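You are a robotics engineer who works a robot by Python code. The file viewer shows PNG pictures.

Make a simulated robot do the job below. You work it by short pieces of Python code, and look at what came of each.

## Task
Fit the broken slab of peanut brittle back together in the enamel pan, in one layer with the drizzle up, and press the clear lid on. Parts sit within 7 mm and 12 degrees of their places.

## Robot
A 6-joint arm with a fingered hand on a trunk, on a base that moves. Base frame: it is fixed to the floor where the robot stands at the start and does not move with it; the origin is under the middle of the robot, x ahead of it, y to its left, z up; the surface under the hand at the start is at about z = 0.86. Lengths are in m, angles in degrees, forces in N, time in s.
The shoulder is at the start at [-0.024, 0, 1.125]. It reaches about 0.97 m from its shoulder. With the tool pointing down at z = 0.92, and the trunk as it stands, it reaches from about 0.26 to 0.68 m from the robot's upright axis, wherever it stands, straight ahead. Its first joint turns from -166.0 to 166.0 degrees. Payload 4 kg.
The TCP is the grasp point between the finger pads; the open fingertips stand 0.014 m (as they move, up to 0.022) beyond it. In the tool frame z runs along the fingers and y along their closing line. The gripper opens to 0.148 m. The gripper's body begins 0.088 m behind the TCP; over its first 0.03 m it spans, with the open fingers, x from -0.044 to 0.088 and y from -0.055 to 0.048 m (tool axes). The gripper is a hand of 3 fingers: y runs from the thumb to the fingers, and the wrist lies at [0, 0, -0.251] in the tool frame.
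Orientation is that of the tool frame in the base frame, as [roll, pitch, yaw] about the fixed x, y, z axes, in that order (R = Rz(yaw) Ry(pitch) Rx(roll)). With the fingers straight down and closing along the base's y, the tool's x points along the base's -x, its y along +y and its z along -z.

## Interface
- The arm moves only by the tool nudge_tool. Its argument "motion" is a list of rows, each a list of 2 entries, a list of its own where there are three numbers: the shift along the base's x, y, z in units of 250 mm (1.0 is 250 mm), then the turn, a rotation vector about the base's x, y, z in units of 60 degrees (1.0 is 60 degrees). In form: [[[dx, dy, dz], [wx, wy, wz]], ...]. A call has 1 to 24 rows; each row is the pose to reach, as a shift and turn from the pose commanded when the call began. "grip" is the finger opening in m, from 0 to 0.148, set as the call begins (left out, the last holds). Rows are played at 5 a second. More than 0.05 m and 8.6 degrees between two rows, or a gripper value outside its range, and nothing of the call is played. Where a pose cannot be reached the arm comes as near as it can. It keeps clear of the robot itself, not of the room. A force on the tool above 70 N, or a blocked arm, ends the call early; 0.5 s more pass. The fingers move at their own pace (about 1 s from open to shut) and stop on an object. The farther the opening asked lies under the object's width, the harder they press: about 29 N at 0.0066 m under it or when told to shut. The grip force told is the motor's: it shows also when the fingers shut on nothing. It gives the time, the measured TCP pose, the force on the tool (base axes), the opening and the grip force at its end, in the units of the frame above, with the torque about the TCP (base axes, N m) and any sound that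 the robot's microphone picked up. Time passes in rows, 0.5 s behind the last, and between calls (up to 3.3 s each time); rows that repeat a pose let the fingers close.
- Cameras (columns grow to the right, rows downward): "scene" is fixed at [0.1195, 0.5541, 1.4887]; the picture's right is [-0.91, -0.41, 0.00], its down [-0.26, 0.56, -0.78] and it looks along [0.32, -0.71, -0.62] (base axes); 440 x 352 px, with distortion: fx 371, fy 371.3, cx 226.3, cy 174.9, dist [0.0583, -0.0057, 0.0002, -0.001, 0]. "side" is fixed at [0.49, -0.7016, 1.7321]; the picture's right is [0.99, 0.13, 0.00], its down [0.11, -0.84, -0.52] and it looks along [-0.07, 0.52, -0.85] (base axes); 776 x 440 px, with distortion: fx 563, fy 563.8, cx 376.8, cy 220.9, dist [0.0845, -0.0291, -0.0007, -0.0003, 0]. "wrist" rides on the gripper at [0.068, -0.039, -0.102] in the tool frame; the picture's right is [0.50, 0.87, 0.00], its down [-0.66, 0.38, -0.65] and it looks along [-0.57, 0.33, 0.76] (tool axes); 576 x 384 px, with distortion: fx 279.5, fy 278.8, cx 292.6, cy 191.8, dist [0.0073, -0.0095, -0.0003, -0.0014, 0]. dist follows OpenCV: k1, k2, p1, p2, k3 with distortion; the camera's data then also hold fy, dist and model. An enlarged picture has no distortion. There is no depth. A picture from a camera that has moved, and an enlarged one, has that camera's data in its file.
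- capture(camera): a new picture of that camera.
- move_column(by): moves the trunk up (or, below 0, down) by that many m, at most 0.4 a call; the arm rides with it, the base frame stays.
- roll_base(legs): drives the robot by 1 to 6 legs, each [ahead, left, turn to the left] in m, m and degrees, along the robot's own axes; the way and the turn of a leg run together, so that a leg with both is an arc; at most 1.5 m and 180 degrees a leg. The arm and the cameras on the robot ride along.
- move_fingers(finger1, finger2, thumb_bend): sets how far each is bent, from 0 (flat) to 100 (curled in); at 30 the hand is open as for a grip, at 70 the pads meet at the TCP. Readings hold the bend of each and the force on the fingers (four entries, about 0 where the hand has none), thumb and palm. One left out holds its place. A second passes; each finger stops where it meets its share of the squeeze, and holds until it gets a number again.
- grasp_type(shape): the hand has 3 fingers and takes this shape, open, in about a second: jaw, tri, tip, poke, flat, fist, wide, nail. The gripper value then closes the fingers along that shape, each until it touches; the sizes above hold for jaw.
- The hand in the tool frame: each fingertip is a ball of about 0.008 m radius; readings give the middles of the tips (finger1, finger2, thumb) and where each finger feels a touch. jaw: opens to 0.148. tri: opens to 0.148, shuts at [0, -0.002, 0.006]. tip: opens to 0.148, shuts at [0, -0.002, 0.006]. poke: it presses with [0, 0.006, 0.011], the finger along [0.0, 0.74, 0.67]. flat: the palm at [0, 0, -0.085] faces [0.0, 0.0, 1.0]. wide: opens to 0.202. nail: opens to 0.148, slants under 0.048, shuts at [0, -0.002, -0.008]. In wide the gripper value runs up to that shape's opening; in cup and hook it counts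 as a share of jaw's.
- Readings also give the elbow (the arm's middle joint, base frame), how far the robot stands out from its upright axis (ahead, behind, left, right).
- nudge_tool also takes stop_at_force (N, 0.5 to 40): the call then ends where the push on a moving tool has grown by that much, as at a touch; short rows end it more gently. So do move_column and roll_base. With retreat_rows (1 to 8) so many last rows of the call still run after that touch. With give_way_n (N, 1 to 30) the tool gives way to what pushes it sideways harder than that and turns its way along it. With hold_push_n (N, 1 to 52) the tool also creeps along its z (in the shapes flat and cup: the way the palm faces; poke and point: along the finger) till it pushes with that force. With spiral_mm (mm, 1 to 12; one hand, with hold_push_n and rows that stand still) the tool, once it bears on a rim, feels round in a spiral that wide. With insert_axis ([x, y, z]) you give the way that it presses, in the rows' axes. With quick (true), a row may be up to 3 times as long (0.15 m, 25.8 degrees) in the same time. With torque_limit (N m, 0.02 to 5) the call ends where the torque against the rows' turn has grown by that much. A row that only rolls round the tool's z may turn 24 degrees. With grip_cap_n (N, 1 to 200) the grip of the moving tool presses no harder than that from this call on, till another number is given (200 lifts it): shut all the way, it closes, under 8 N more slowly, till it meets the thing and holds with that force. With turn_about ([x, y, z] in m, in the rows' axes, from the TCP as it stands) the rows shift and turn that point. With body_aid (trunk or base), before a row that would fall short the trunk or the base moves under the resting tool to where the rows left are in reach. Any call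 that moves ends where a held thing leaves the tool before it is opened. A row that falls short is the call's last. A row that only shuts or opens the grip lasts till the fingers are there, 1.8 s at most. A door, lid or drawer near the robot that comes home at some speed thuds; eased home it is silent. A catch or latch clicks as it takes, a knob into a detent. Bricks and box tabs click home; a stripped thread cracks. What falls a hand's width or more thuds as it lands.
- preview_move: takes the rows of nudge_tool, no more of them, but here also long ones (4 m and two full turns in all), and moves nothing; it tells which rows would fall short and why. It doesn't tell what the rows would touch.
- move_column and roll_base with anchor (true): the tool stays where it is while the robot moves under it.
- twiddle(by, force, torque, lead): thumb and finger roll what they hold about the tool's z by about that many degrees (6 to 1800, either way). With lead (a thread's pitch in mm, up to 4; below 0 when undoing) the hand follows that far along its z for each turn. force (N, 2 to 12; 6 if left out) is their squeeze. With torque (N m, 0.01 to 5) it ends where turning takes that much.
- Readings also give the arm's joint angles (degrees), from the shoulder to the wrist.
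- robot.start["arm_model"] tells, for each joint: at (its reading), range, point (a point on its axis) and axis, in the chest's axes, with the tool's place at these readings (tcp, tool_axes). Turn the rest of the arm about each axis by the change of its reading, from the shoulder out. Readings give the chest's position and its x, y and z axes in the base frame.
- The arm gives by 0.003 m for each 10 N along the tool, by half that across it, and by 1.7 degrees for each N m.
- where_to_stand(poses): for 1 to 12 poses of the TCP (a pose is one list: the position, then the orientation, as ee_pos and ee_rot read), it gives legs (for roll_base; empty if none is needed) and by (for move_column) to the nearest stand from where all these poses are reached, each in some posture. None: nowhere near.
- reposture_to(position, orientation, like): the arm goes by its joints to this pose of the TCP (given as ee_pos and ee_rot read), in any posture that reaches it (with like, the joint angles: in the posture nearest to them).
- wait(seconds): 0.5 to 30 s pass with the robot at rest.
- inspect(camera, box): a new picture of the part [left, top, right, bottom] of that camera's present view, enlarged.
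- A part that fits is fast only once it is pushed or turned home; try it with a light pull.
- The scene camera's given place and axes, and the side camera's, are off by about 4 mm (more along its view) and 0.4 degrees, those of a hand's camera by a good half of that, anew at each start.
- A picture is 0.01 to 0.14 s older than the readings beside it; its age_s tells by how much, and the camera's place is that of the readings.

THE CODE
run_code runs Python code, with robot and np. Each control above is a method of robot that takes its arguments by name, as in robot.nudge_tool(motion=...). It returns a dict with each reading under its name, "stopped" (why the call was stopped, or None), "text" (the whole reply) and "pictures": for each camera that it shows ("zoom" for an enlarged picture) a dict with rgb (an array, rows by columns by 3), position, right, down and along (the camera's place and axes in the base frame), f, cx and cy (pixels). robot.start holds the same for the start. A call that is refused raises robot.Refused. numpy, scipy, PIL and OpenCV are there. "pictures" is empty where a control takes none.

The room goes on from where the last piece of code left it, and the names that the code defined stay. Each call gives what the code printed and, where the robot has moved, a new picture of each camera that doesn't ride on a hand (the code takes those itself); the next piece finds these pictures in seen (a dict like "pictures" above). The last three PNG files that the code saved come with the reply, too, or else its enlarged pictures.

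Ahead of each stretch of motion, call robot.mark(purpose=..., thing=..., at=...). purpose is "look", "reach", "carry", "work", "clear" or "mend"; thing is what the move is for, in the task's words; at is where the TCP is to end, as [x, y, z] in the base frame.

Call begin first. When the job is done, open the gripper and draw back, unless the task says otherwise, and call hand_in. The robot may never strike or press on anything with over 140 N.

Request:
begin()

```text
The code runs in /workdir/runs/start0.
time: 0.0
ee_pos: [0.2507, -0.2377, 1.1187]
ee_rot: [179.9, 0.0, 180.0]
force: [0.0, -0.9, 0.5]
moment: [-0.01, 0.03, 0.02]
width: 0.148
grasp_force: 0.0
shape: jaw
bend: [30.0, 30.0, 30.0]
finger forces: [0.0, 0.0, 0.0, 0.1, 0.0, 0.0]
fingertips: [[0.0711, 0.0408, 0.0058], [-0.0713, 0.0412, 0.0055], [0.0004, -0.0824, 0.0061]]
joint angles: [44.8, -5.1, 0.0, 117.7, 6.1, 62.2, -137.4]
elbow: [0.0279, -0.0032, 1.4969]
trunk travel left (down, up): [-0.275, 0.042]
robot x, y, heading: [0.0007, 0.001, 0.1]
stands out: [0.333, 0.278, 0.353, 0.329]
chest position: [-0.0539, -0.0003, 1.1296]
chest axes: [[0.9912, 0.0, -0.1322], [0.0, 1.0, 0.0], [0.1322, 0.0, 0.9912]]
at 0 s; pictures: scene, side
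```

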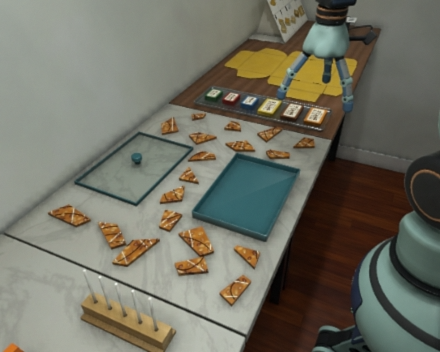

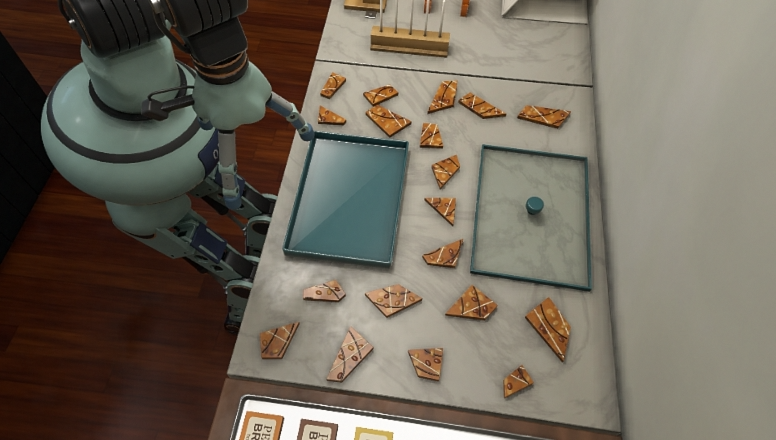

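```python
import numpy as np, cv2, os, pickle
from PIL import Image
print(robot.start.keys())
for k,v in robot.start['pictures'].items():
    print(k,{a:(b if a!='rgb' else b.shape) for a,b in v.items()})
print(robot.start['arm_model'])
r=robot.inspect(camera='side',box=[230,50,610,420])
print(r['text'])
z=r['pictures']['zoom']
print({a:(b if a!='rgb' else b.shape) for a,b in z.items()})
Image.fromarray(z['rgb']).save('a.png')
r=robot.capture(camera='wrist')
w=r['pictures']['wrist']
print({a:(b if a!='rgb' else b.shape) for a,b in w.items()})
Image.fromarray(w['rgb']).save('b.png')
print(os.getcwd())
```

```text
dict_keys(['stopped', 'text', 'time', 'ee_pos', 'ee_rot', 'force', 'moment', 'width', 'grasp_force', 'shape', 'bend', 'finger forces', 'fingertips', 'joint angles', 'elbow', 'trunk travel left (down, up)', 'robot x, y, heading', 'stands out', 'chest position', 'chest axes', 'pictures', 'arm_model'])
scene {'position': array([0.1195, 0.5541, 1.4887]), 'right': array([-0.9103, -0.4139,  0.    ]), 'down': array([-0.2568,  0.5648, -0.7842]), 'along': array([ 0.3246, -0.7139, -0.6205]), 'f': 371.0, 'cx': 226.3, 'cy': 174.9, 'fy': 371.3, 'dist': array([ 0.0583, -0.0057,  0.0002, -0.001 ,  0.    ]), 'model': 'radial', 'age_s': 0.018, 'rgb': (352, 440, 3)}
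wrist {'position': array([ 0.1833, -0.2768,  1.2219]), 'right': array([-0.499 ,  0.8666,  0.0013]), 'down': array([0.6565, 0.377 , 0.6534]), 'along': array([ 0.5658,  0.327 , -0.757 ]), 'f': 279.5, 'cx': 292.6, 'cy': 191.8, 'fy': 278.8, 'dist': array([ 0.0073, -0.0095, -0.0003, -0.0014,  0.    ]), 'model': 'radial', 'age_s': 0.038, 'rgb': (384, 576, 3)}
side {'position': array([ 0.49  , -0.7016,  1.7321]), 'right': array([0.991 , 0.1342, 0.    ]), 'down': array([ 0.1143, -0.8442, -0.5237]), 'along': array([-0.0703,  0.519 , -0.8519]), 'f': 563.0, 'cx': 376.8, 'cy': 220.9, 'fy': 563.8, 'dist': array([ 0.0845, -0.0291, -0.0007, -0.0003,  0.    ]), 'model': 'radial', 'age_s': 0.029, 'rgb': (440, 776, 3)}
{'at': [44.8, -5.13, 0.0, 117.69, 6.05, 62.16, -137.38], 'range': [[-164.0, 164.0], [-84.0, 118.0], [0.0, 0.0], [2.0, 147.0], [-164.0, 164.0], [-115.0, 115.0], [-172.0, 172.0]], 'point': [[0.03, 0.0, -0.1675], [0.03, 0.0, 0.0], [0.0229, 0.0071, 0.1119], [0.0331, -0.0031, 0.3763], [0.1159, -0.0853, 0.369], [0.2699, -0.2382, 0.2788], [0.2792, -0.2382, 0.2094]], 'axis': [[0.0, 0.0, -1.0], [0.7046, 0.7096, 0.0], [0.0, 0.0, 0.0], [0.7046, 0.7096, 0.0], [0.6553, -0.6507, -0.3837], [0.7294, 0.6772, 0.0973], [0.1323, 0.0, -0.9912]], 'slides': [False, False, False, False, False, False, False], 'tcp': [0.3031, -0.2383, 0.0303], 'tool_axes': [[-0.9912, -0.0001, -0.1323], [-0.0001, 1.0, 0.0], [0.1323, 0.0, -0.9912]]}
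1.21 times; it has an f, cx and cy of its own
{'position': array([ 0.49  , -0.7016,  1.7321]), 'right': array([0.991 , 0.1342, 0.    ]), 'down': array([ 0.1143, -0.8442, -0.5237]), 'along': array([-0.0703,  0.519 , -0.8519]), 'f': 680.4, 'cx': 337.0, 'cy': 204.4, 'age_s': 0.029, 'rgb': (443, 776, 3)}
{'position': array([ 0.1833, -0.2768,  1.2219]), 'right': array([-0.499 ,  0.8666,  0.0013]), 'down': array([0.6565, 0.377 , 0.6534]), 'along': array([ 0.5658,  0.327 , -0.757 ]), 'f': 279.5, 'cx': 292.6, 'cy': 191.8, 'fy': 278.8, 'dist': array([ 0.0073, -0.0095, -0.0003, -0.0014,  0.    ]), 'model': 'radial', 'age_s': 0.038, 'rgb': (384, 576, 3)}
/workdir/runs/start0
at 0 s; pictures: a.png, b.png
```

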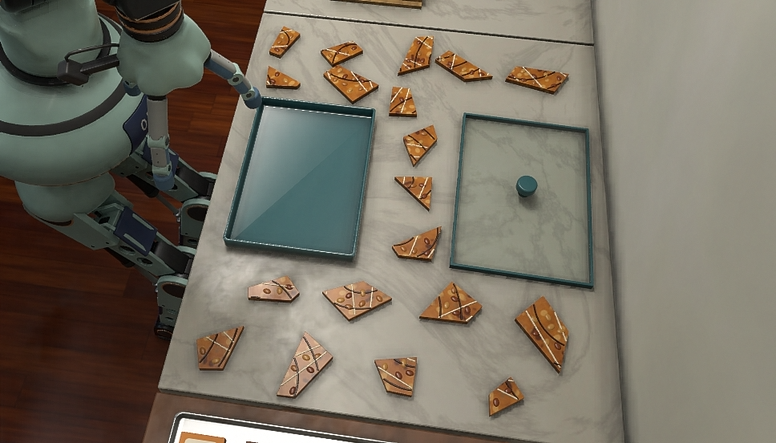

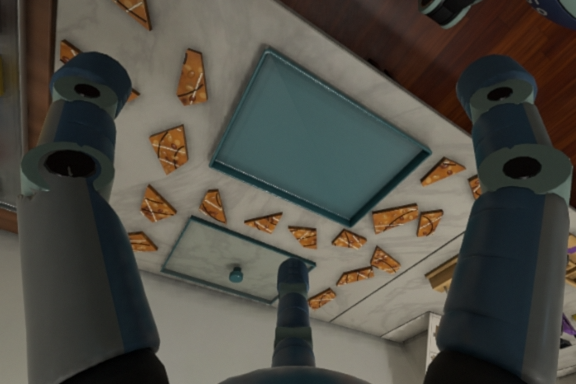

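```python
def camproj(c,P):
    P=np.asarray(P,float); d=P-c['position']
    R=np.array([c['right'],c['down'],c['along']],float)
    # orthonormalise
    u,s,vt=np.linalg.svd(R); R=u@vt
    q=d@R.T
    x=q[...,0]/q[...,2]; y=q[...,1]/q[...,2]
    if 'dist' in c and c['dist'] is not None:
        k1,k2,p1,p2,k3=c['dist']; r2=x*x+y*y
        rad=1+k1*r2+k2*r2*r2+k3*r2**3
        x,y=x*rad+2*p1*x*y+p2*(r2+2*x*x), y*rad+p1*(r2+2*y*y)+2*p2*x*y
    return np.stack([c['f']*x+c['cx'],c.get('fy',c['f'])*y+c['cy']],-1)
def camray(c,uv):
    uv=np.asarray(uv,float).reshape(-1,2)
    K=np.array([[c['f'],0,c['cx']],[0,c.get('fy',c['f']),c['cy']],[0,0,1]])
    if 'dist' in c and c['dist'] is not None:
        n=cv2.undistortPoints(uv.reshape(-1,1,2),K,np.array(c['dist'],float)).reshape(-1,2)
    else:
        n=(uv-[c['cx'],c['cy']])/[K[0,0],K[1,1]]
    R=np.array([c['right'],c['down'],c['along']],float)
    u,s,vt=np.linalg.svd(R); R=u@vt
    d=np.c_[n,np.ones(len(n))]@R
    return d/np.linalg.norm(d,axis=1,keepdims=True)
def onplane(c,uv,z):
    d=camray(c,uv); t=(z-c['position'][2])/d[:,2]
    return c['position']+d*t[:,None]
side0=robot.start['pictures']['side']; scene0=robot.start['pictures']['scene']; wrist0=robot.start['pictures']['wrist']
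print(onplane(side0,[[315,133],[409,142],[393,266],[284,252],[484,146],[588,157],[591,289],[471,273],[320,61],[228,376],[592,87],[618,430]],0.87))
r=robot.inspect(camera='side',box=[300,60,429,133]); print(r['text']); z=r['pictures']['zoom']; print({a:(b if a!='rgb' else b.shape) for a,b in z.items()})
Image.fromarray(z['rgb']).save('a.png')
r=robot.inspect(camera='side',box=[350,260,479,333]); z=r['pictures']['zoom'];Image.fromarray(z['rgb']).save('b.png')
r=robot.inspect(camera='scene',box=[160,220,233,278]); z=r['pictures']['zoom'];Image.fromarray(z['rgb']).save('c.png');print(r['text'])
```

```text
[[ 0.27019481  0.00938195  0.87      ]
 [ 0.4571396   0.01188864  0.87      ]
 [ 0.45851147 -0.26239897  0.87      ]
 [ 0.2678823  -0.26067374  0.87      ]
 [ 0.6028553   0.02102465  0.87      ]
 [ 0.79897382  0.01910723  0.87      ]
 [ 0.78785321 -0.25984489  0.87      ]
 [ 0.59113444 -0.25765024  0.87      ]
 [ 0.24327697  0.20765395  0.87      ]
 [ 0.23152964 -0.48125181  0.87      ]
 [ 0.81620191  0.20457787  0.87      ]
 [ 0.80978342 -0.4791807   0.87      ]]
6.04 times; it has an f, cx and cy of its own
{'position': array([ 0.49  , -0.7016,  1.7321]), 'right': array([0.991 , 0.1342, 0.    ]), 'down': array([ 0.1143, -0.8442, -0.5237]), 'along': array([-0.0703,  0.519 , -0.8519]), 'f': 3398.8, 'cx': 461.8, 'cy': 966.6, 'age_s': 0.029, 'rgb': (443, 776, 3)}
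6.05 times; it has an f, cx and cy of its own
at 0 s; pictures: a.png, b.png, c.png
```

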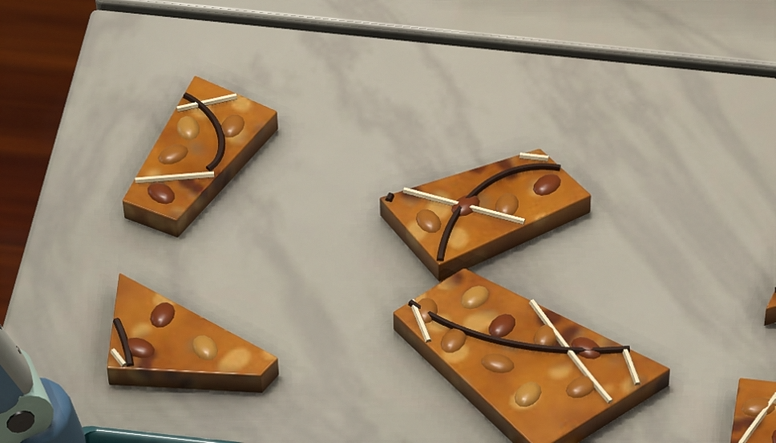

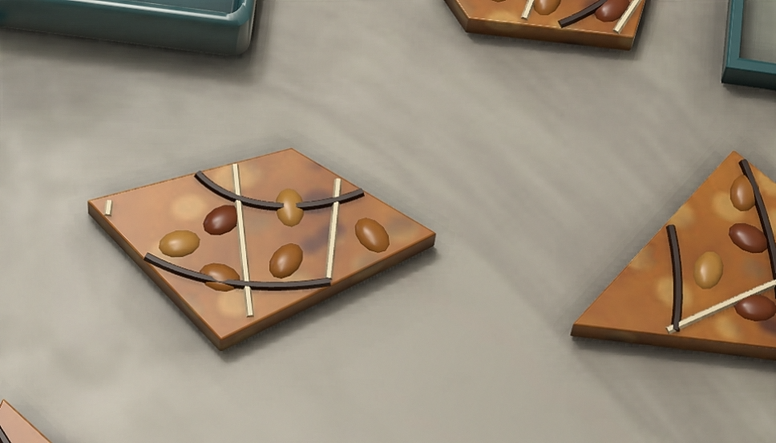

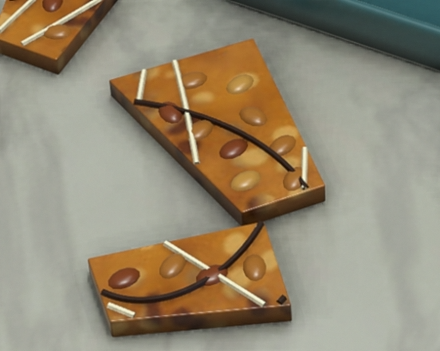

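```python
def tiles(cam,x0,y0,x1,y1,w,h,ov=0.15):
    T=[]
    nx=int(np.ceil((x1-x0-w)/(w*(1-ov))))+1; ny=int(np.ceil((y1-y0-h)/(h*(1-ov))))+1
    for y in np.linspace(y0,y1-h,max(ny,1)):
        for x in np.linspace(x0,x1-w,max(nx,1)):
            r=robot.inspect(camera=cam,box=[int(x),int(y),int(x)+w,int(y)+h])
            T.append(r['pictures']['zoom'])
    return T
def ortho(T,xr,yr,z,res=0.0004,corr=None):
    # image: columns = +x, rows = -y (as in side camera)
    xs=np.arange(xr[0],xr[1],res); ys=np.arange(yr[1],yr[0],-res)
    X,Y=np.meshgrid(xs,ys); P=np.stack([X,Y,np.full_like(X,z)],-1)
    out=np.zeros(X.shape+(3,),np.float32); best=np.zeros(X.shape,np.float32)
    for c in T:
        if corr is not None: c=corr(c)
        uv=camproj(c,P).astype(np.float32); h,w=c['rgb'].shape[:2]
        wt=np.minimum(np.minimum(uv[...,0],w-1-uv[...,0]),np.minimum(uv[...,1],h-1-uv[...,1]))
        m=wt>best
        if not m.any(): continue
        im=cv2.remap(c['rgb'],uv[...,0],uv[...,1],cv2.INTER_LINEAR)
        out[m]=im[m]; best[m]=wt[m]
    return out.astype(np.uint8)
Tside=tiles('side',240,55,610,415,129,73)
Tscene=tiles('scene',35,105,330,315,73,58)
print(len(Tside),len(Tscene))
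O1=ortho(Tside,(0.22,0.83),(-0.49,0.22),0.869,0.0005)
O2=ortho(Tscene,(0.22,0.83),(-0.49,0.22),0.869,0.0005)
Image.fromarray(O1).save('a.png');Image.fromarray(O2).save('b.png')
```

```text
24 25
at 0 s; pictures: a.png, b.png
```

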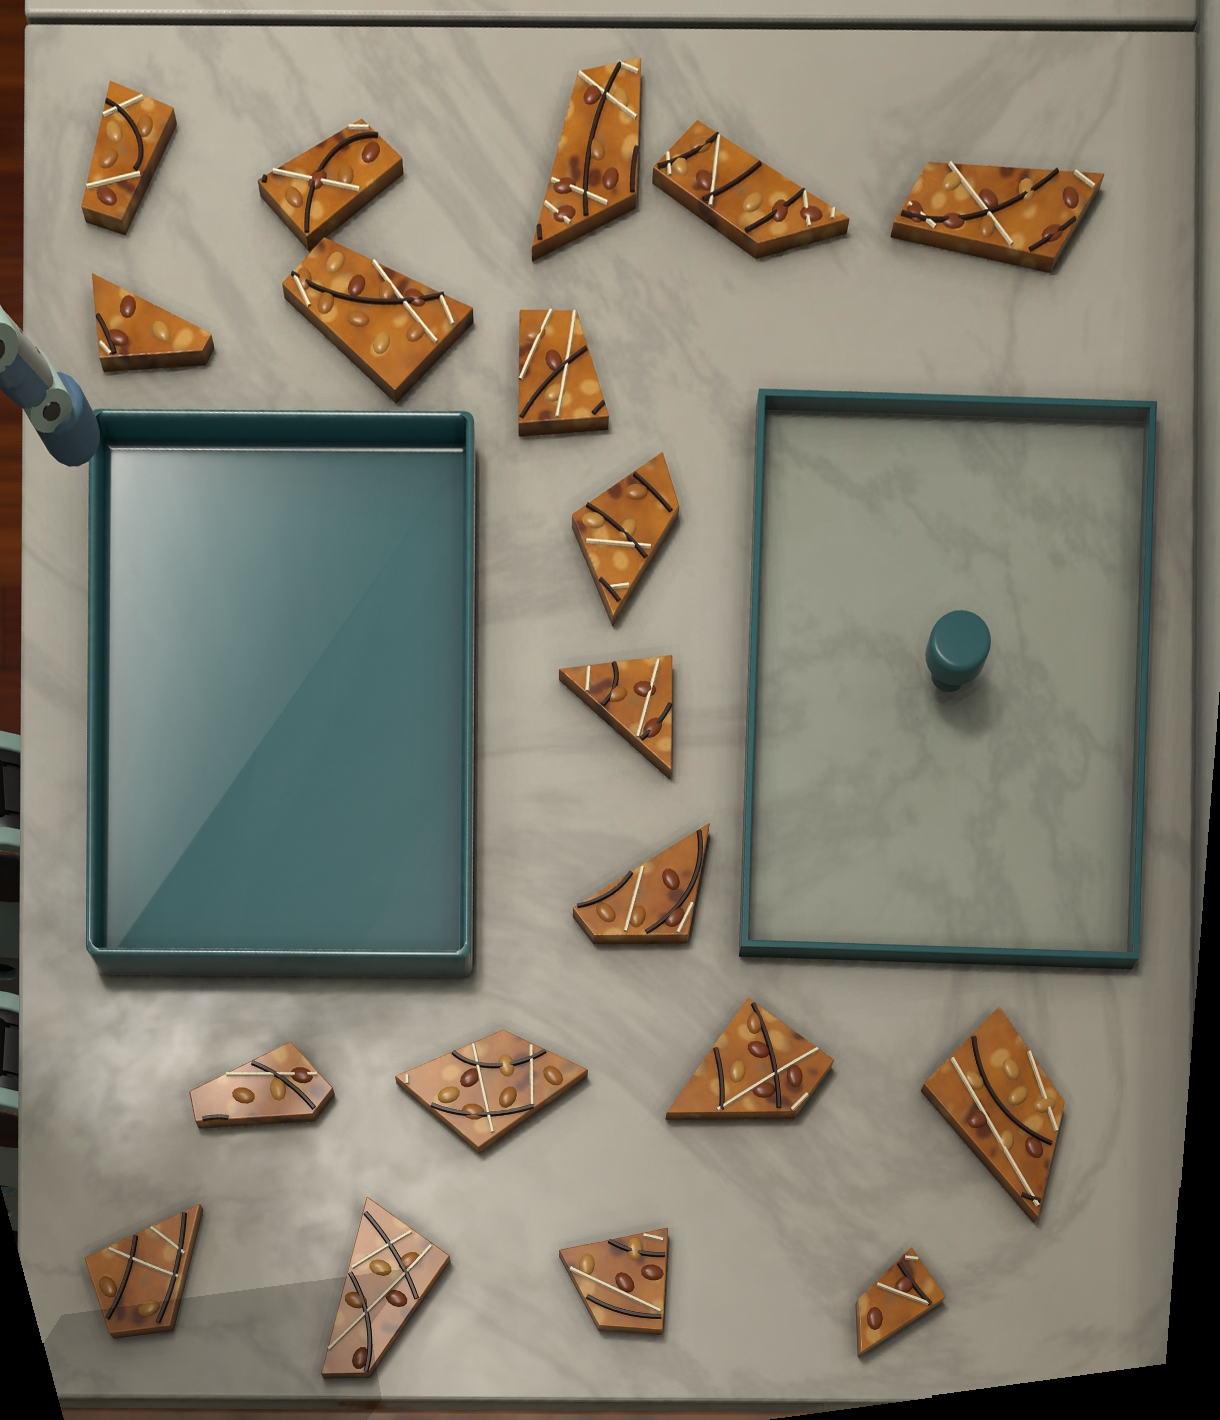

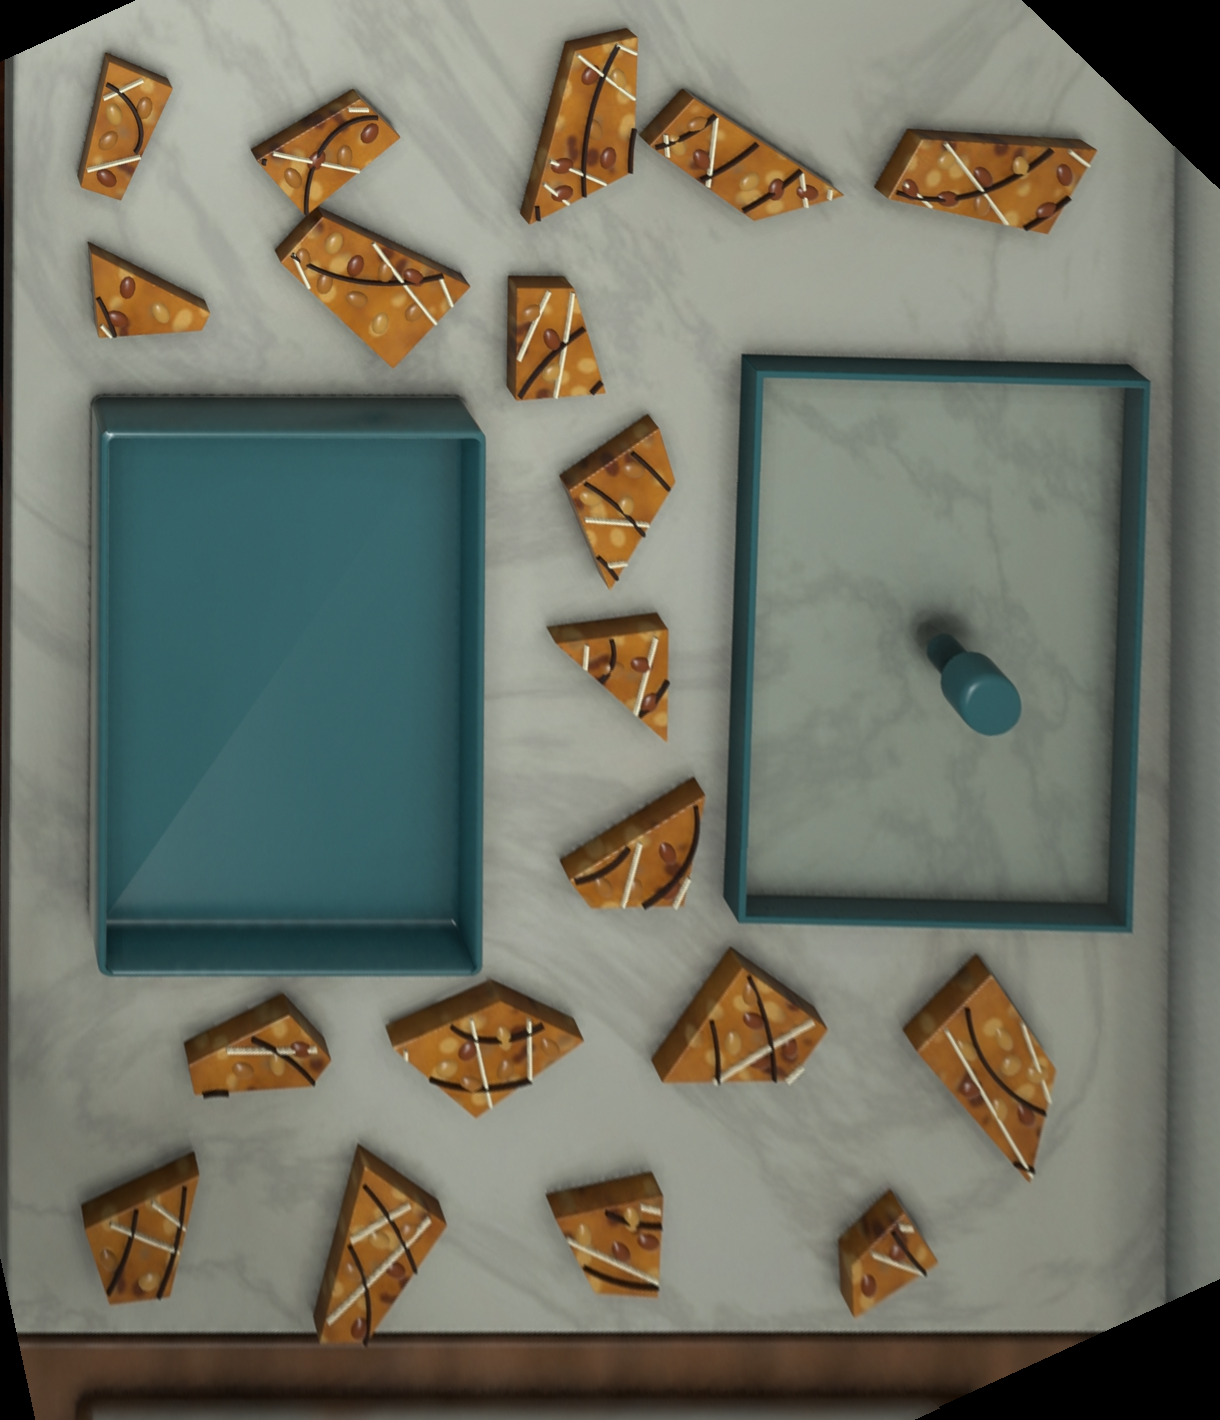

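```python
raw={1:[(110,81),(175,108),(124,220),(83,207)],
2:[(259,181),(361,119),(403,160),(308,236)],
3:[(581,71),(641,58),(638,194),(532,249)],
4:[(654,166),(698,120),(849,218),(758,244)],
5:[(929,162),(1104,174),(1053,259),(893,222)],
6:[(93,273),(213,336),(208,350),(103,358)],
7:[(324,236),(473,308),(396,389),(283,284)],
8:[(520,310),(576,309),(608,417),(519,424)],
9:[(662,452),(679,504),(613,617),(573,516)],
10:[(560,669),(672,655),(671,769)],
11:[(709,823),(689,935),(594,936),(573,907)],
12:[(190,1092),(290,1042),(334,1088),(314,1114),(197,1122)],
13:[(396,1077),(503,1030),(588,1070),(481,1148)],
14:[(749,997),(833,1060),(796,1112),(667,1112)],
15:[(998,1007),(1064,1110),(1038,1217),(923,1086)],
16:[(85,1257),(202,1204),(172,1327),(112,1333)],
17:[(367,1197),(450,1256),(369,1375),(322,1374)],
18:[(559,1250),(668,1228),(663,1330),(599,1326)],
19:[(912,1247),(945,1296),(859,1353),(858,1301)]}
def area(p): 
    p=np.asarray(p); return 0.5*np.sum(p[:,0]*np.roll(p[:,1],-1)-p[:,1]*np.roll(p[:,0],-1))
def centroid(p):
    p=np.asarray(p); q=np.roll(p,-1,0); cr=p[:,0]*q[:,1]-p[:,1]*q[:,0]
    return ((p+q)*cr[:,None]).sum(0)/(3*cr.sum())
P0={}
for k,v in raw.items():
    v=np.array(v,float); p=np.c_[0.22+v[:,0]*0.0005,0.22-v[:,1]*0.0005]
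    if area(p)<0: p=p[::-1]
    P0[k]=p
print(sum(area(p) for p in P0.values()))
def sheet(T,P,keys,z,corr=None,res=0.00025,half=0.06,ncol=4):
    ims=[]
    for k in keys:
        c=centroid(P[k]); xr=(c[0]-half,c[0]+half-res/2); yr=(c[1]-half+res/2,c[1]+half)
        im=ortho(T,xr,yr,z,res,corr).copy()
        for i,q in enumerate(P[k]):
            uv=((q[0]-xr[0])/res,(yr[1]-q[1])/res)
            cv2.circle(im,(int(round(uv[0]*16)),int(round(uv[1]*16))),32,(0,255,0),1,cv2.LINE_AA,4)
            cv2.putText(im,str(i),(int(uv[0])+6,int(uv[1])-6),0,0.5,(0,0,255),1)
        cv2.putText(im,str(k),(5,25),0,0.9,(255,0,0),2)
        ims.append(im)
    while len(ims)%ncol: ims.append(np.zeros_like(ims[0]))
    return np.vstack([np.hstack(ims[i:i+ncol]) for i in range(0,len(ims),ncol)])
Image.fromarray(sheet(Tside,P0,range(1,10),0.869,ncol=3)).save('a.png')
Image.fromarray(sheet(Tside,P0,range(10,20),0.869,ncol=4)).save('b.png')
```

```text
0.04426937499999994
at 0 s; pictures: a.png, b.png
```

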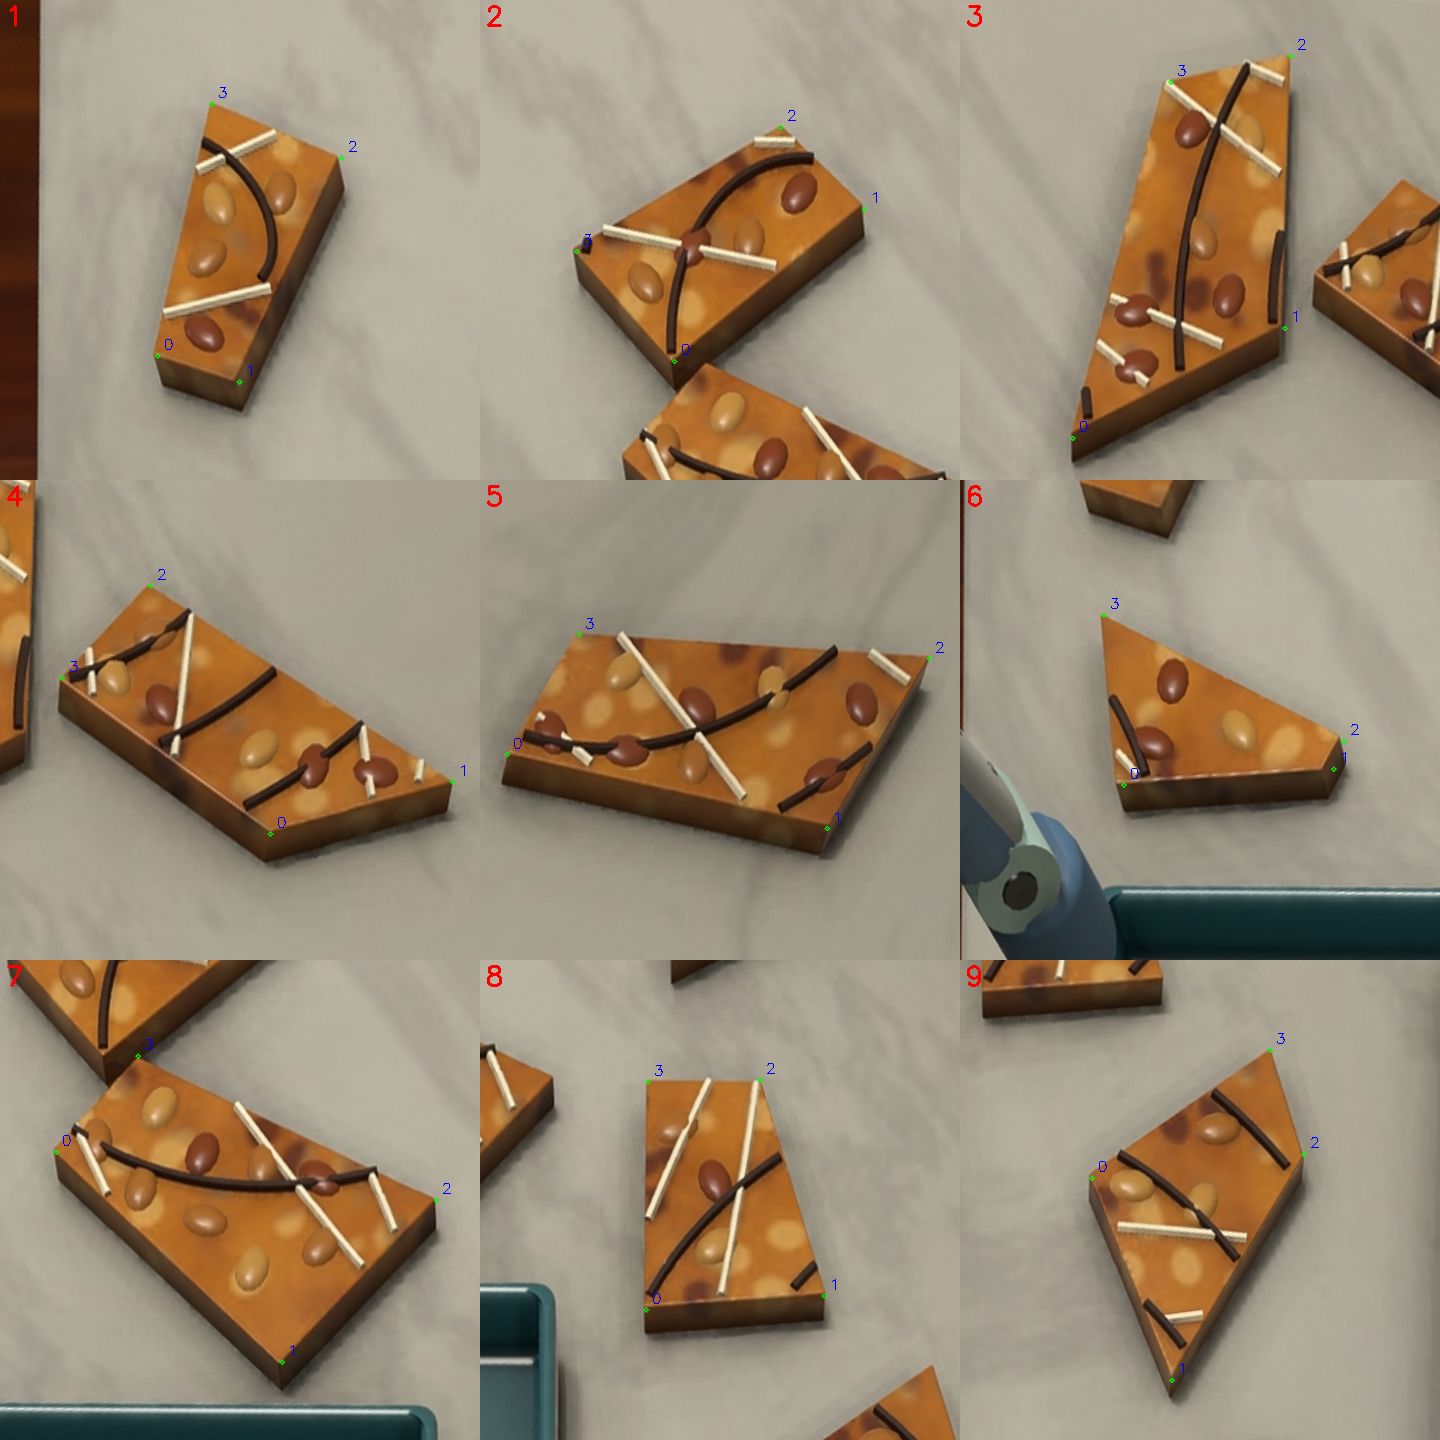

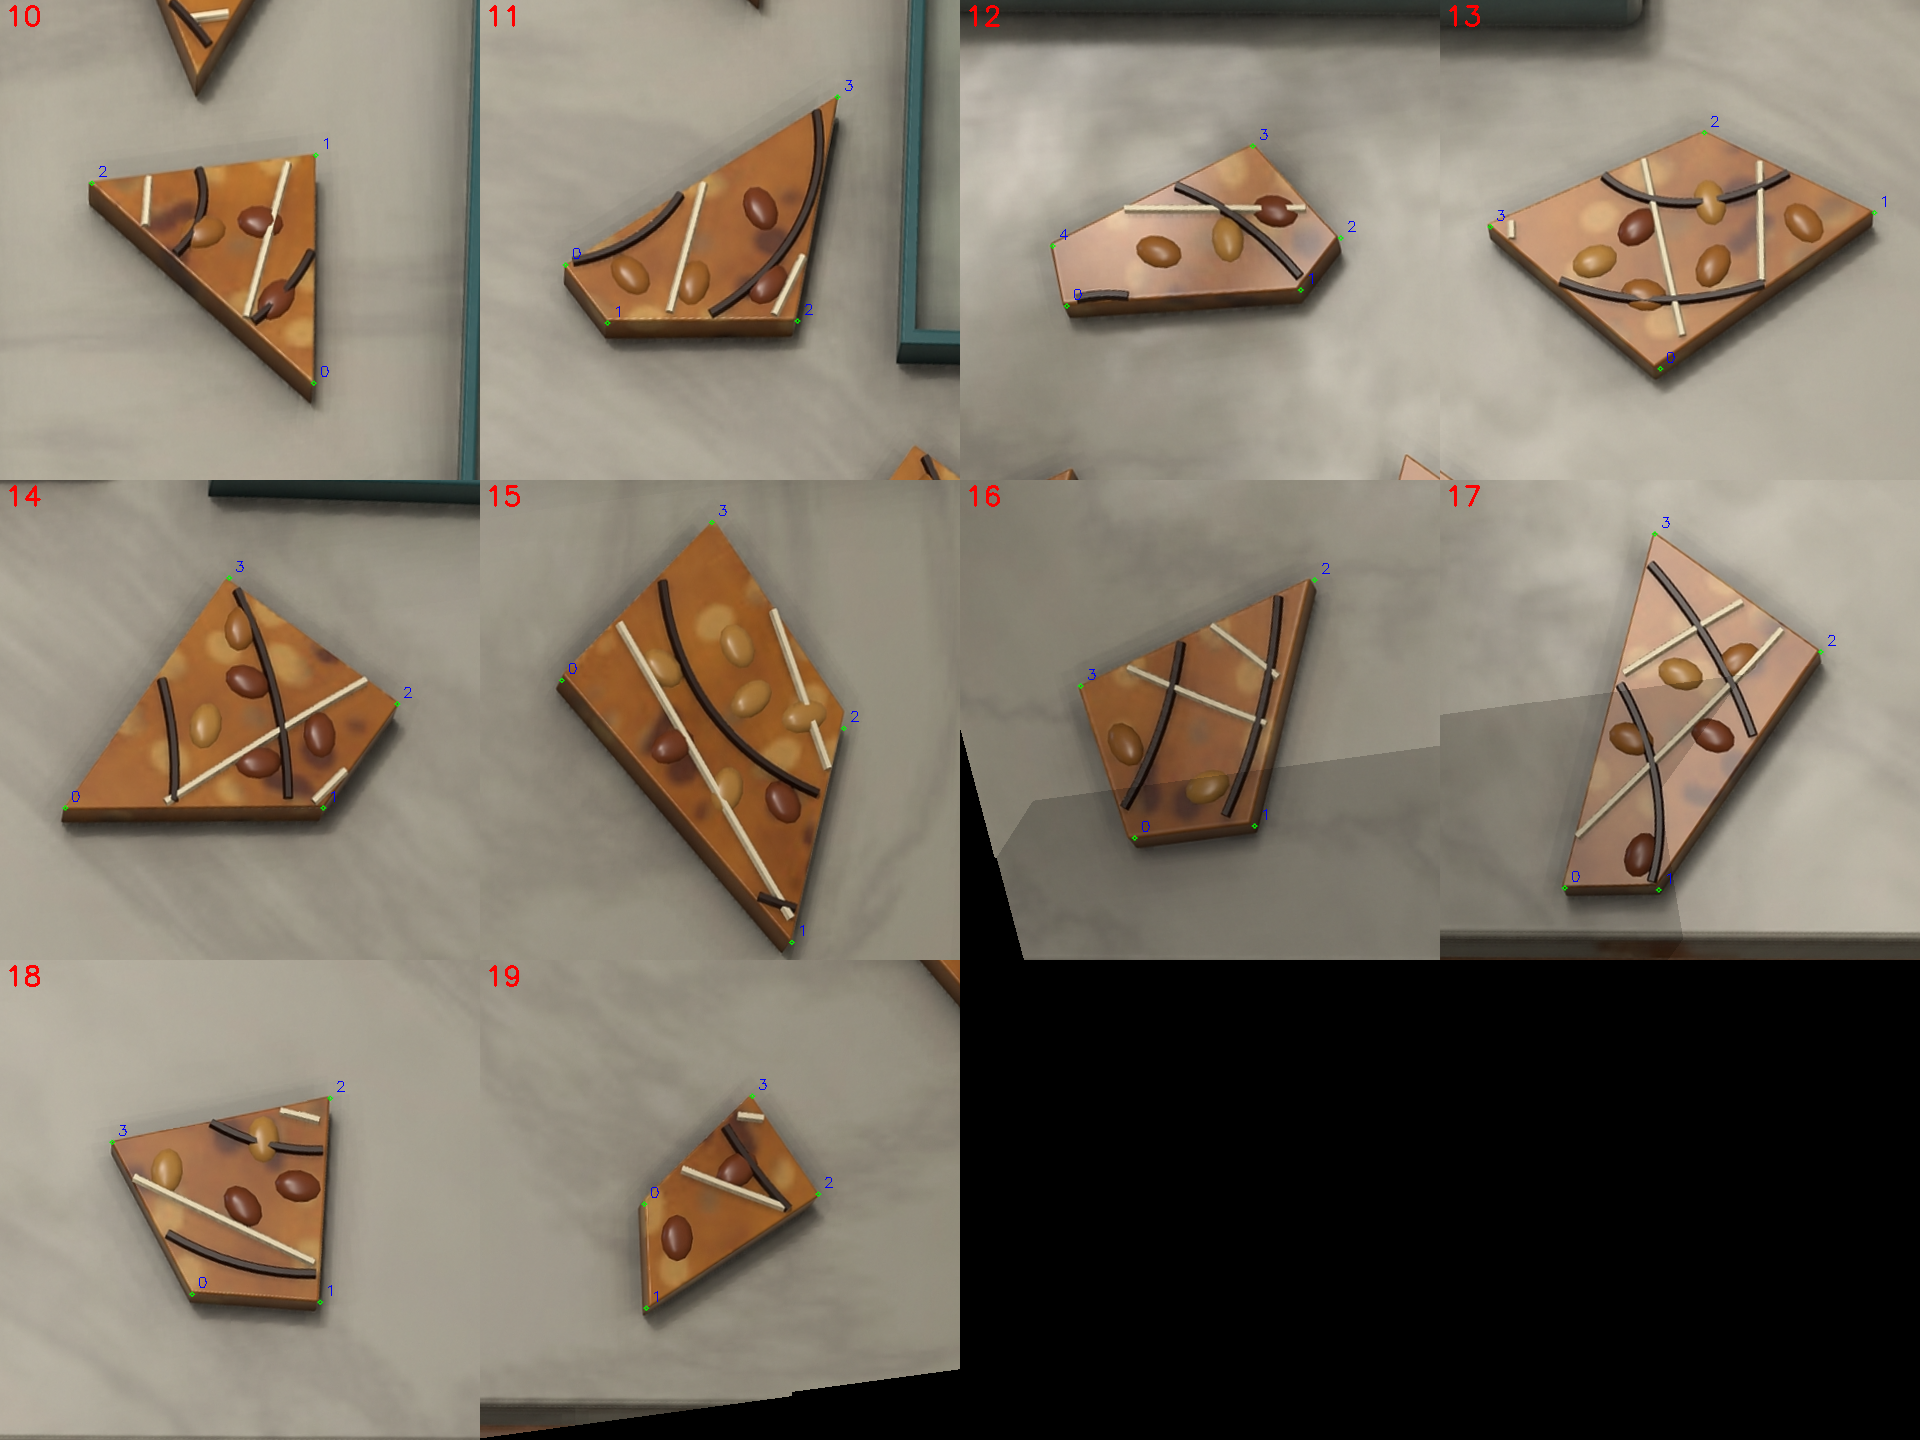

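```python
ra={1:[(157,354),(239,381),(341,157),(212,103)],
2:[(674,361),(863,208),(781,127),(577,250)],
3:[(1073,436),(1282,328),(1290,56),(1168,81)],
4:[(270,832),(452,782),(151,586),(62,679)],
5:[(507,754),(827,827),(929,658),(580,634)],
6:[(1122,783),(1327,768),(1341,737),(1103,615)],
7:[(56,1151),(283,1361),(436,1200),(138,1056)],
8:[(646,1306),(825,1295),(761,1080),(648,1081)],
9:[(1092,1175),(1173,1380),(1304,1154),(1270,1050)],
10:[(314,383),(316,155),(91,183)],
11:[(566,264),(608,321),(798,320),(837,97)],
12:[(1067,303),(1301,288),(1339,238),(1253,146),(1052,244)],
13:[(1658,367),(1873,212),(1705,132),(1490,226)],
14:[(65,808),(323,806),(398,704),(229,578)],
15:[(562,676),(792,940),(844,712),(713,521)],
16:[(1133,836),(1254,823),(1312,579),(1080,686)],
17:[(1565,887),(1657,886),(1820,651),(1655,534)],
18:[(192,1292),(320,1300),(330,1098),(113,1141)],
19:[(645,1204),(648,1307),(819,1194),(752,1096)]}
P1={}
for k,v in ra.items():
    v=np.array(v,float)%480; c=centroid(P0[k])
    P1[k]=np.c_[c[0]-0.06+v[:,0]*0.00025,c[1]+0.06-v[:,1]*0.00025]
def angs(p):
    a=np.roll(p,-1,0)-p; b=np.roll(p,1,0)-p
    return np.degrees(np.arctan2(a[:,0]*b[:,1]-a[:,1]*b[:,0],(a*b).sum(1)))
def lens(p): return np.linalg.norm(np.roll(p,-1,0)-p,axis=1)
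for k,p in P1.items(): print(k,round(area(p)*1e6),'len',np.round(lens(p)*1000,1),'ang',np.round(angs(p),1))
print(sum(area(p) for p in P1.values()))
im=ortho(Tside,(0.25,0.48),(-0.285,0.03),0.869,0.00025); Image.fromarray(im).save('a.png')
im=ortho(Tscene,(0.25,0.48),(-0.285,0.03),0.869,0.00025); Image.fromarray(im).save('b.png')
```

```text
1 1765 len [21.6 61.5 35.  64.2] ang [95.9 96.3 88.2 79.6]
2 1951 len [60.8 28.8 59.6 36.9] ang [ 92.2  83.6 104.3  79.9]
3 3029 len [58.8 68.  31.1 91.9] ang [ 47.7 119.   76.7 116.6]
4 2615 len [47.2 89.8 32.2 64.6] ang [128.3  48.4 100.7  82.6]
5 3286 len [82.1 49.3 87.5 35.1] ang [ 71.5 108.3  62.8 117.4]
6 1369 len [51.4  8.5 66.9 42.3] ang [ 92.3 118.5  92.8  56.4]
7 3400 len [77.3 55.5 82.7 31.4] ang [ 92.   90.8  72.3 105. ]
8 2019 len [44.8 56.1 28.3 56.3] ang [ 86.   76.9 106.1  91. ]
9 2123 len [55.1 65.3 27.4 54.4] ang [103.5  51.7 131.8  73. ]
10 1601 len [57.  56.7 74.9] ang [48.6 82.4 49. ]
11 2025 len [17.7 47.5 56.6 79.6] ang [ 85.3 126.1 100.2  48.4]
12 1721 len [58.6 15.7 31.5 55.9 15.2] ang [100.6 130.9  99.7 107.1 101.7]
13 2792 len [66.3 46.5 58.7 54.8] ang [104.2  61.3 130.9  63.6]
14 2678 len [64.5 31.7 52.7 70.6] ang [ 54.1 126.8  90.4  88.8]
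15 3604 len [87.5 58.5 57.9 54.1] ang [ 94.7  53.9 132.7  78.7]
16 2164 len [30.4 62.7 63.9 39.8] ang [103.3 109.5  51.9  95.3]
17 2820 len [23.  71.5 50.6 91.1] ang [ 75.1 125.4  90.6  69. ]
18 1941 len [32.1 50.6 55.3 42.6] ang [121.2  89.3  76.   73.6]
19 1115 len [25.8 51.2 29.7 38. ] ang [133.6  58.2  89.1  79.1]
0.04401621875000002
at 0 s; pictures: a.png, b.png
```

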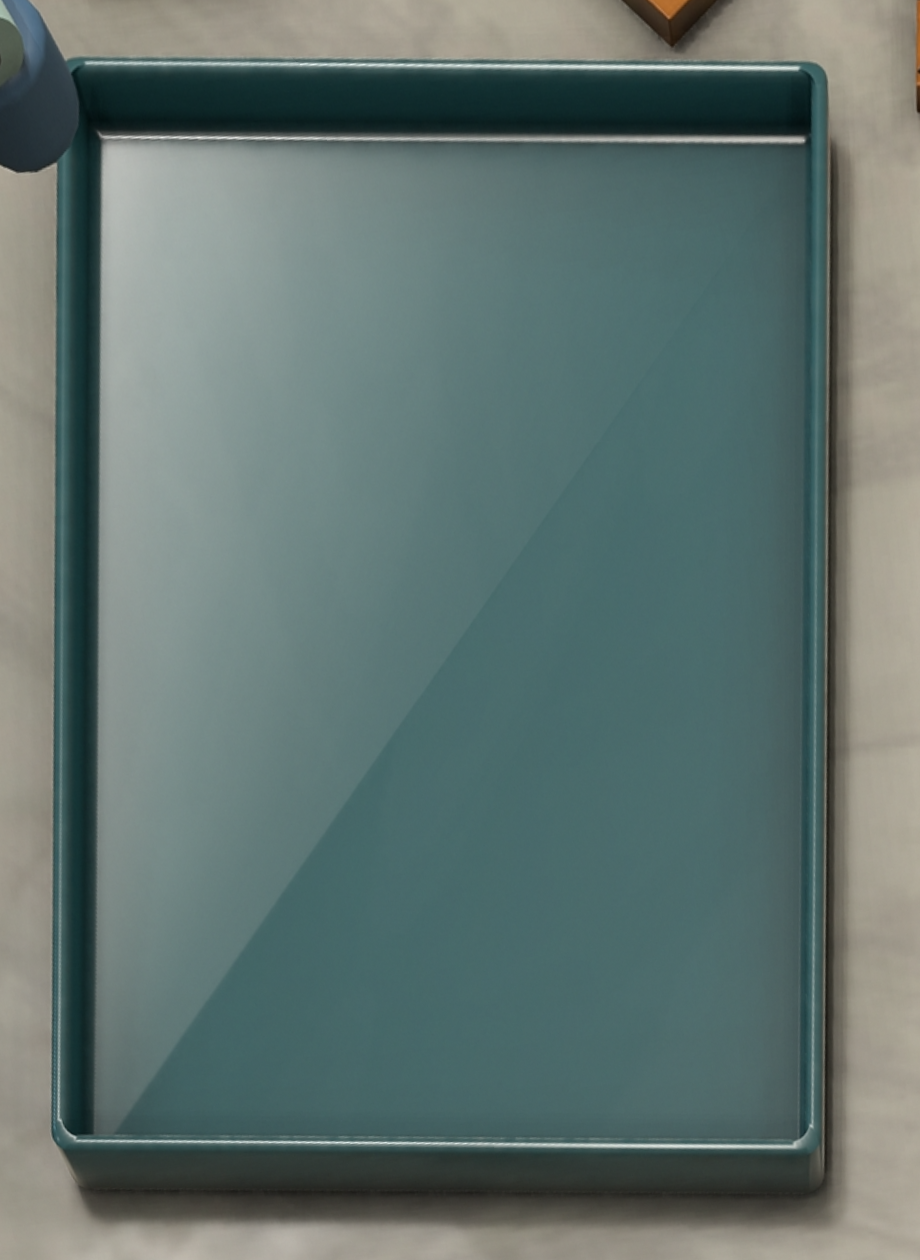

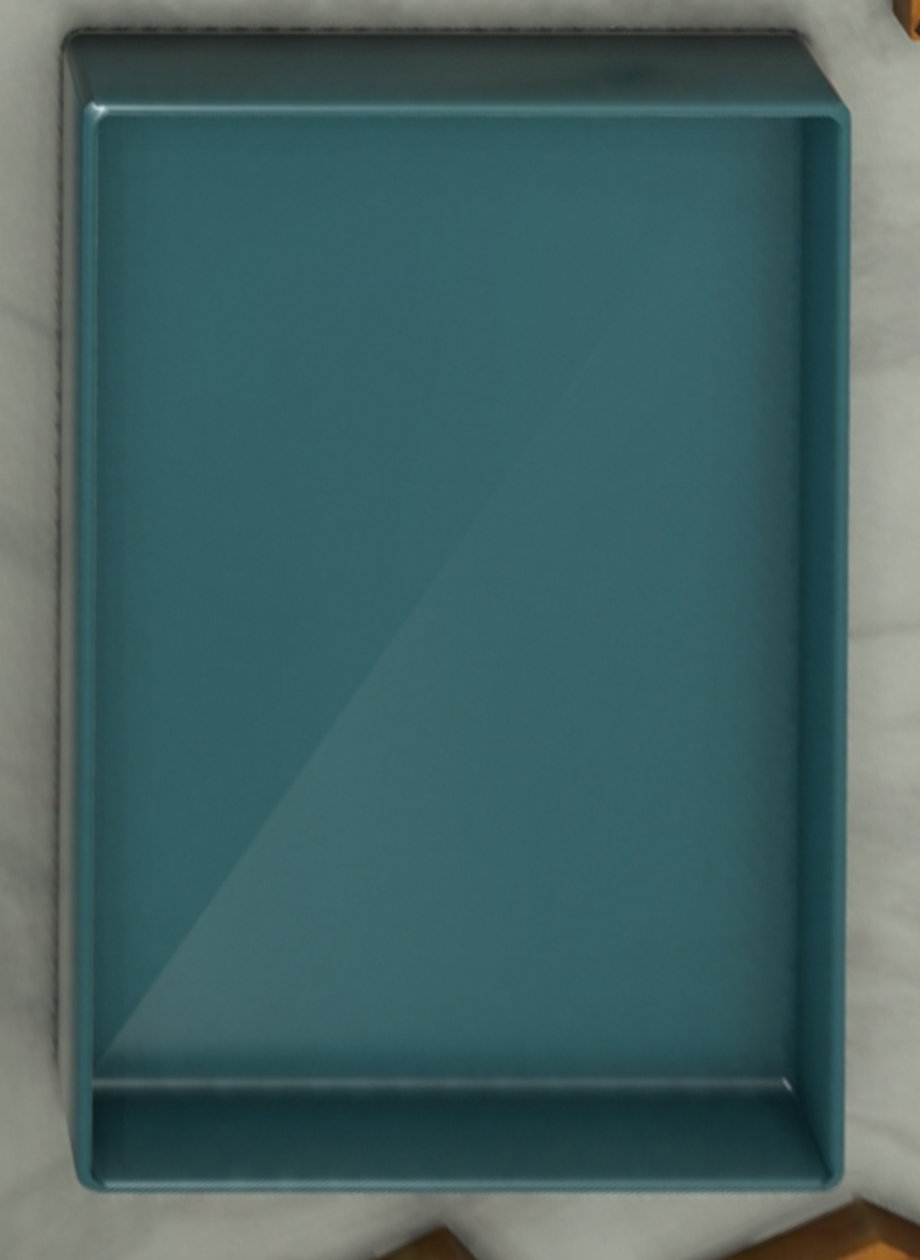

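```python
def cands(PP,tl=0.004,ta=5):
    out=[]
    ks=list(PP)
    for ii,a in enumerate(ks):
        for b in ks[ii+1:]:
            la,lb=lens(PP[a]),lens(PP[b]); Aa,Ab=angs(PP[a]),angs(PP[b]); na,nb=len(la),len(lb)
            for i in range(na):
                for j in range(nb):
                    e1=Aa[i]+Ab[(j+1)%nb]-180; e2=Aa[(i+1)%na]+Ab[j]-180
                    dl=la[i]-lb[j]
                    if abs(dl)<tl and abs(e1)<ta and abs(e2)<ta: out.append((abs(dl)*1000+abs(e1)+abs(e2),a,i,b,j,round(la[i]*1000,1),round(dl*1000,1),round(e1,1),round(e2,1)))
    return sorted(out)
for c in cands(P1): print(c)
```

```text
(np.float64(1.2342515449050628), 1, 1, 2, 0, np.float64(61.5), np.float64(0.7), np.float64(-0.1), np.float64(0.4))
(np.float64(2.066760356878693), 14, 3, 17, 1, np.float64(70.6), np.float64(-0.9), np.float64(-0.6), np.float64(-0.6))
(np.float64(2.9557159695605857), 4, 3, 16, 2, np.float64(64.6), np.float64(0.7), np.float64(-2.1), np.float64(0.2))
(np.float64(2.971581399923911), 3, 1, 13, 0, np.float64(68.0), np.float64(1.8), np.float64(0.3), np.float64(0.9))
(np.float64(3.0668647220836776), 8, 1, 9, 3, np.float64(56.1), np.float64(1.7), np.float64(0.5), np.float64(-0.9))
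(np.float64(3.5328221358997154), 11, 2, 15, 2, np.float64(56.6), np.float64(-1.3), np.float64(-1.1), np.float64(1.1))
(np.float64(3.5825458462935647), 12, 3, 18, 2, np.float64(55.9), np.float64(0.6), np.float64(0.7), np.float64(-2.3))
(np.float64(4.6538175580409336), 5, 0, 7, 2, np.float64(82.1), np.float64(-0.7), np.float64(-3.5), np.float64(0.5))
(np.float64(4.811471360569746), 6, 0, 19, 1, np.float64(51.4), np.float64(0.1), np.float64(1.4), np.float64(-3.3))
(np.float64(5.100833483742973), 10, 0, 12, 0, np.float64(57.0), np.float64(-1.6), np.float64(-0.5), np.float64(3.0))
(np.float64(6.867648428206522), 7, 3, 19, 2, np.float64(31.4), np.float64(1.7), np.float64(4.1), np.float64(1.1))
(np.float64(7.397832311368596), 8, 3, 14, 2, np.float64(56.3), np.float64(3.6), np.float64(-0.2), np.float64(-3.6))
(np.float64(8.446248659244628), 1, 2, 7, 3, np.float64(35.0), np.float64(3.6), np.float64(0.2), np.float64(4.7))
(np.float64(9.376545412932554), 9, 0, 15, 2, np.float64(55.1), np.float64(-2.8), np.float64(2.2), np.float64(4.4))
at 0 s; pictures: none, as the robot has not moved
```

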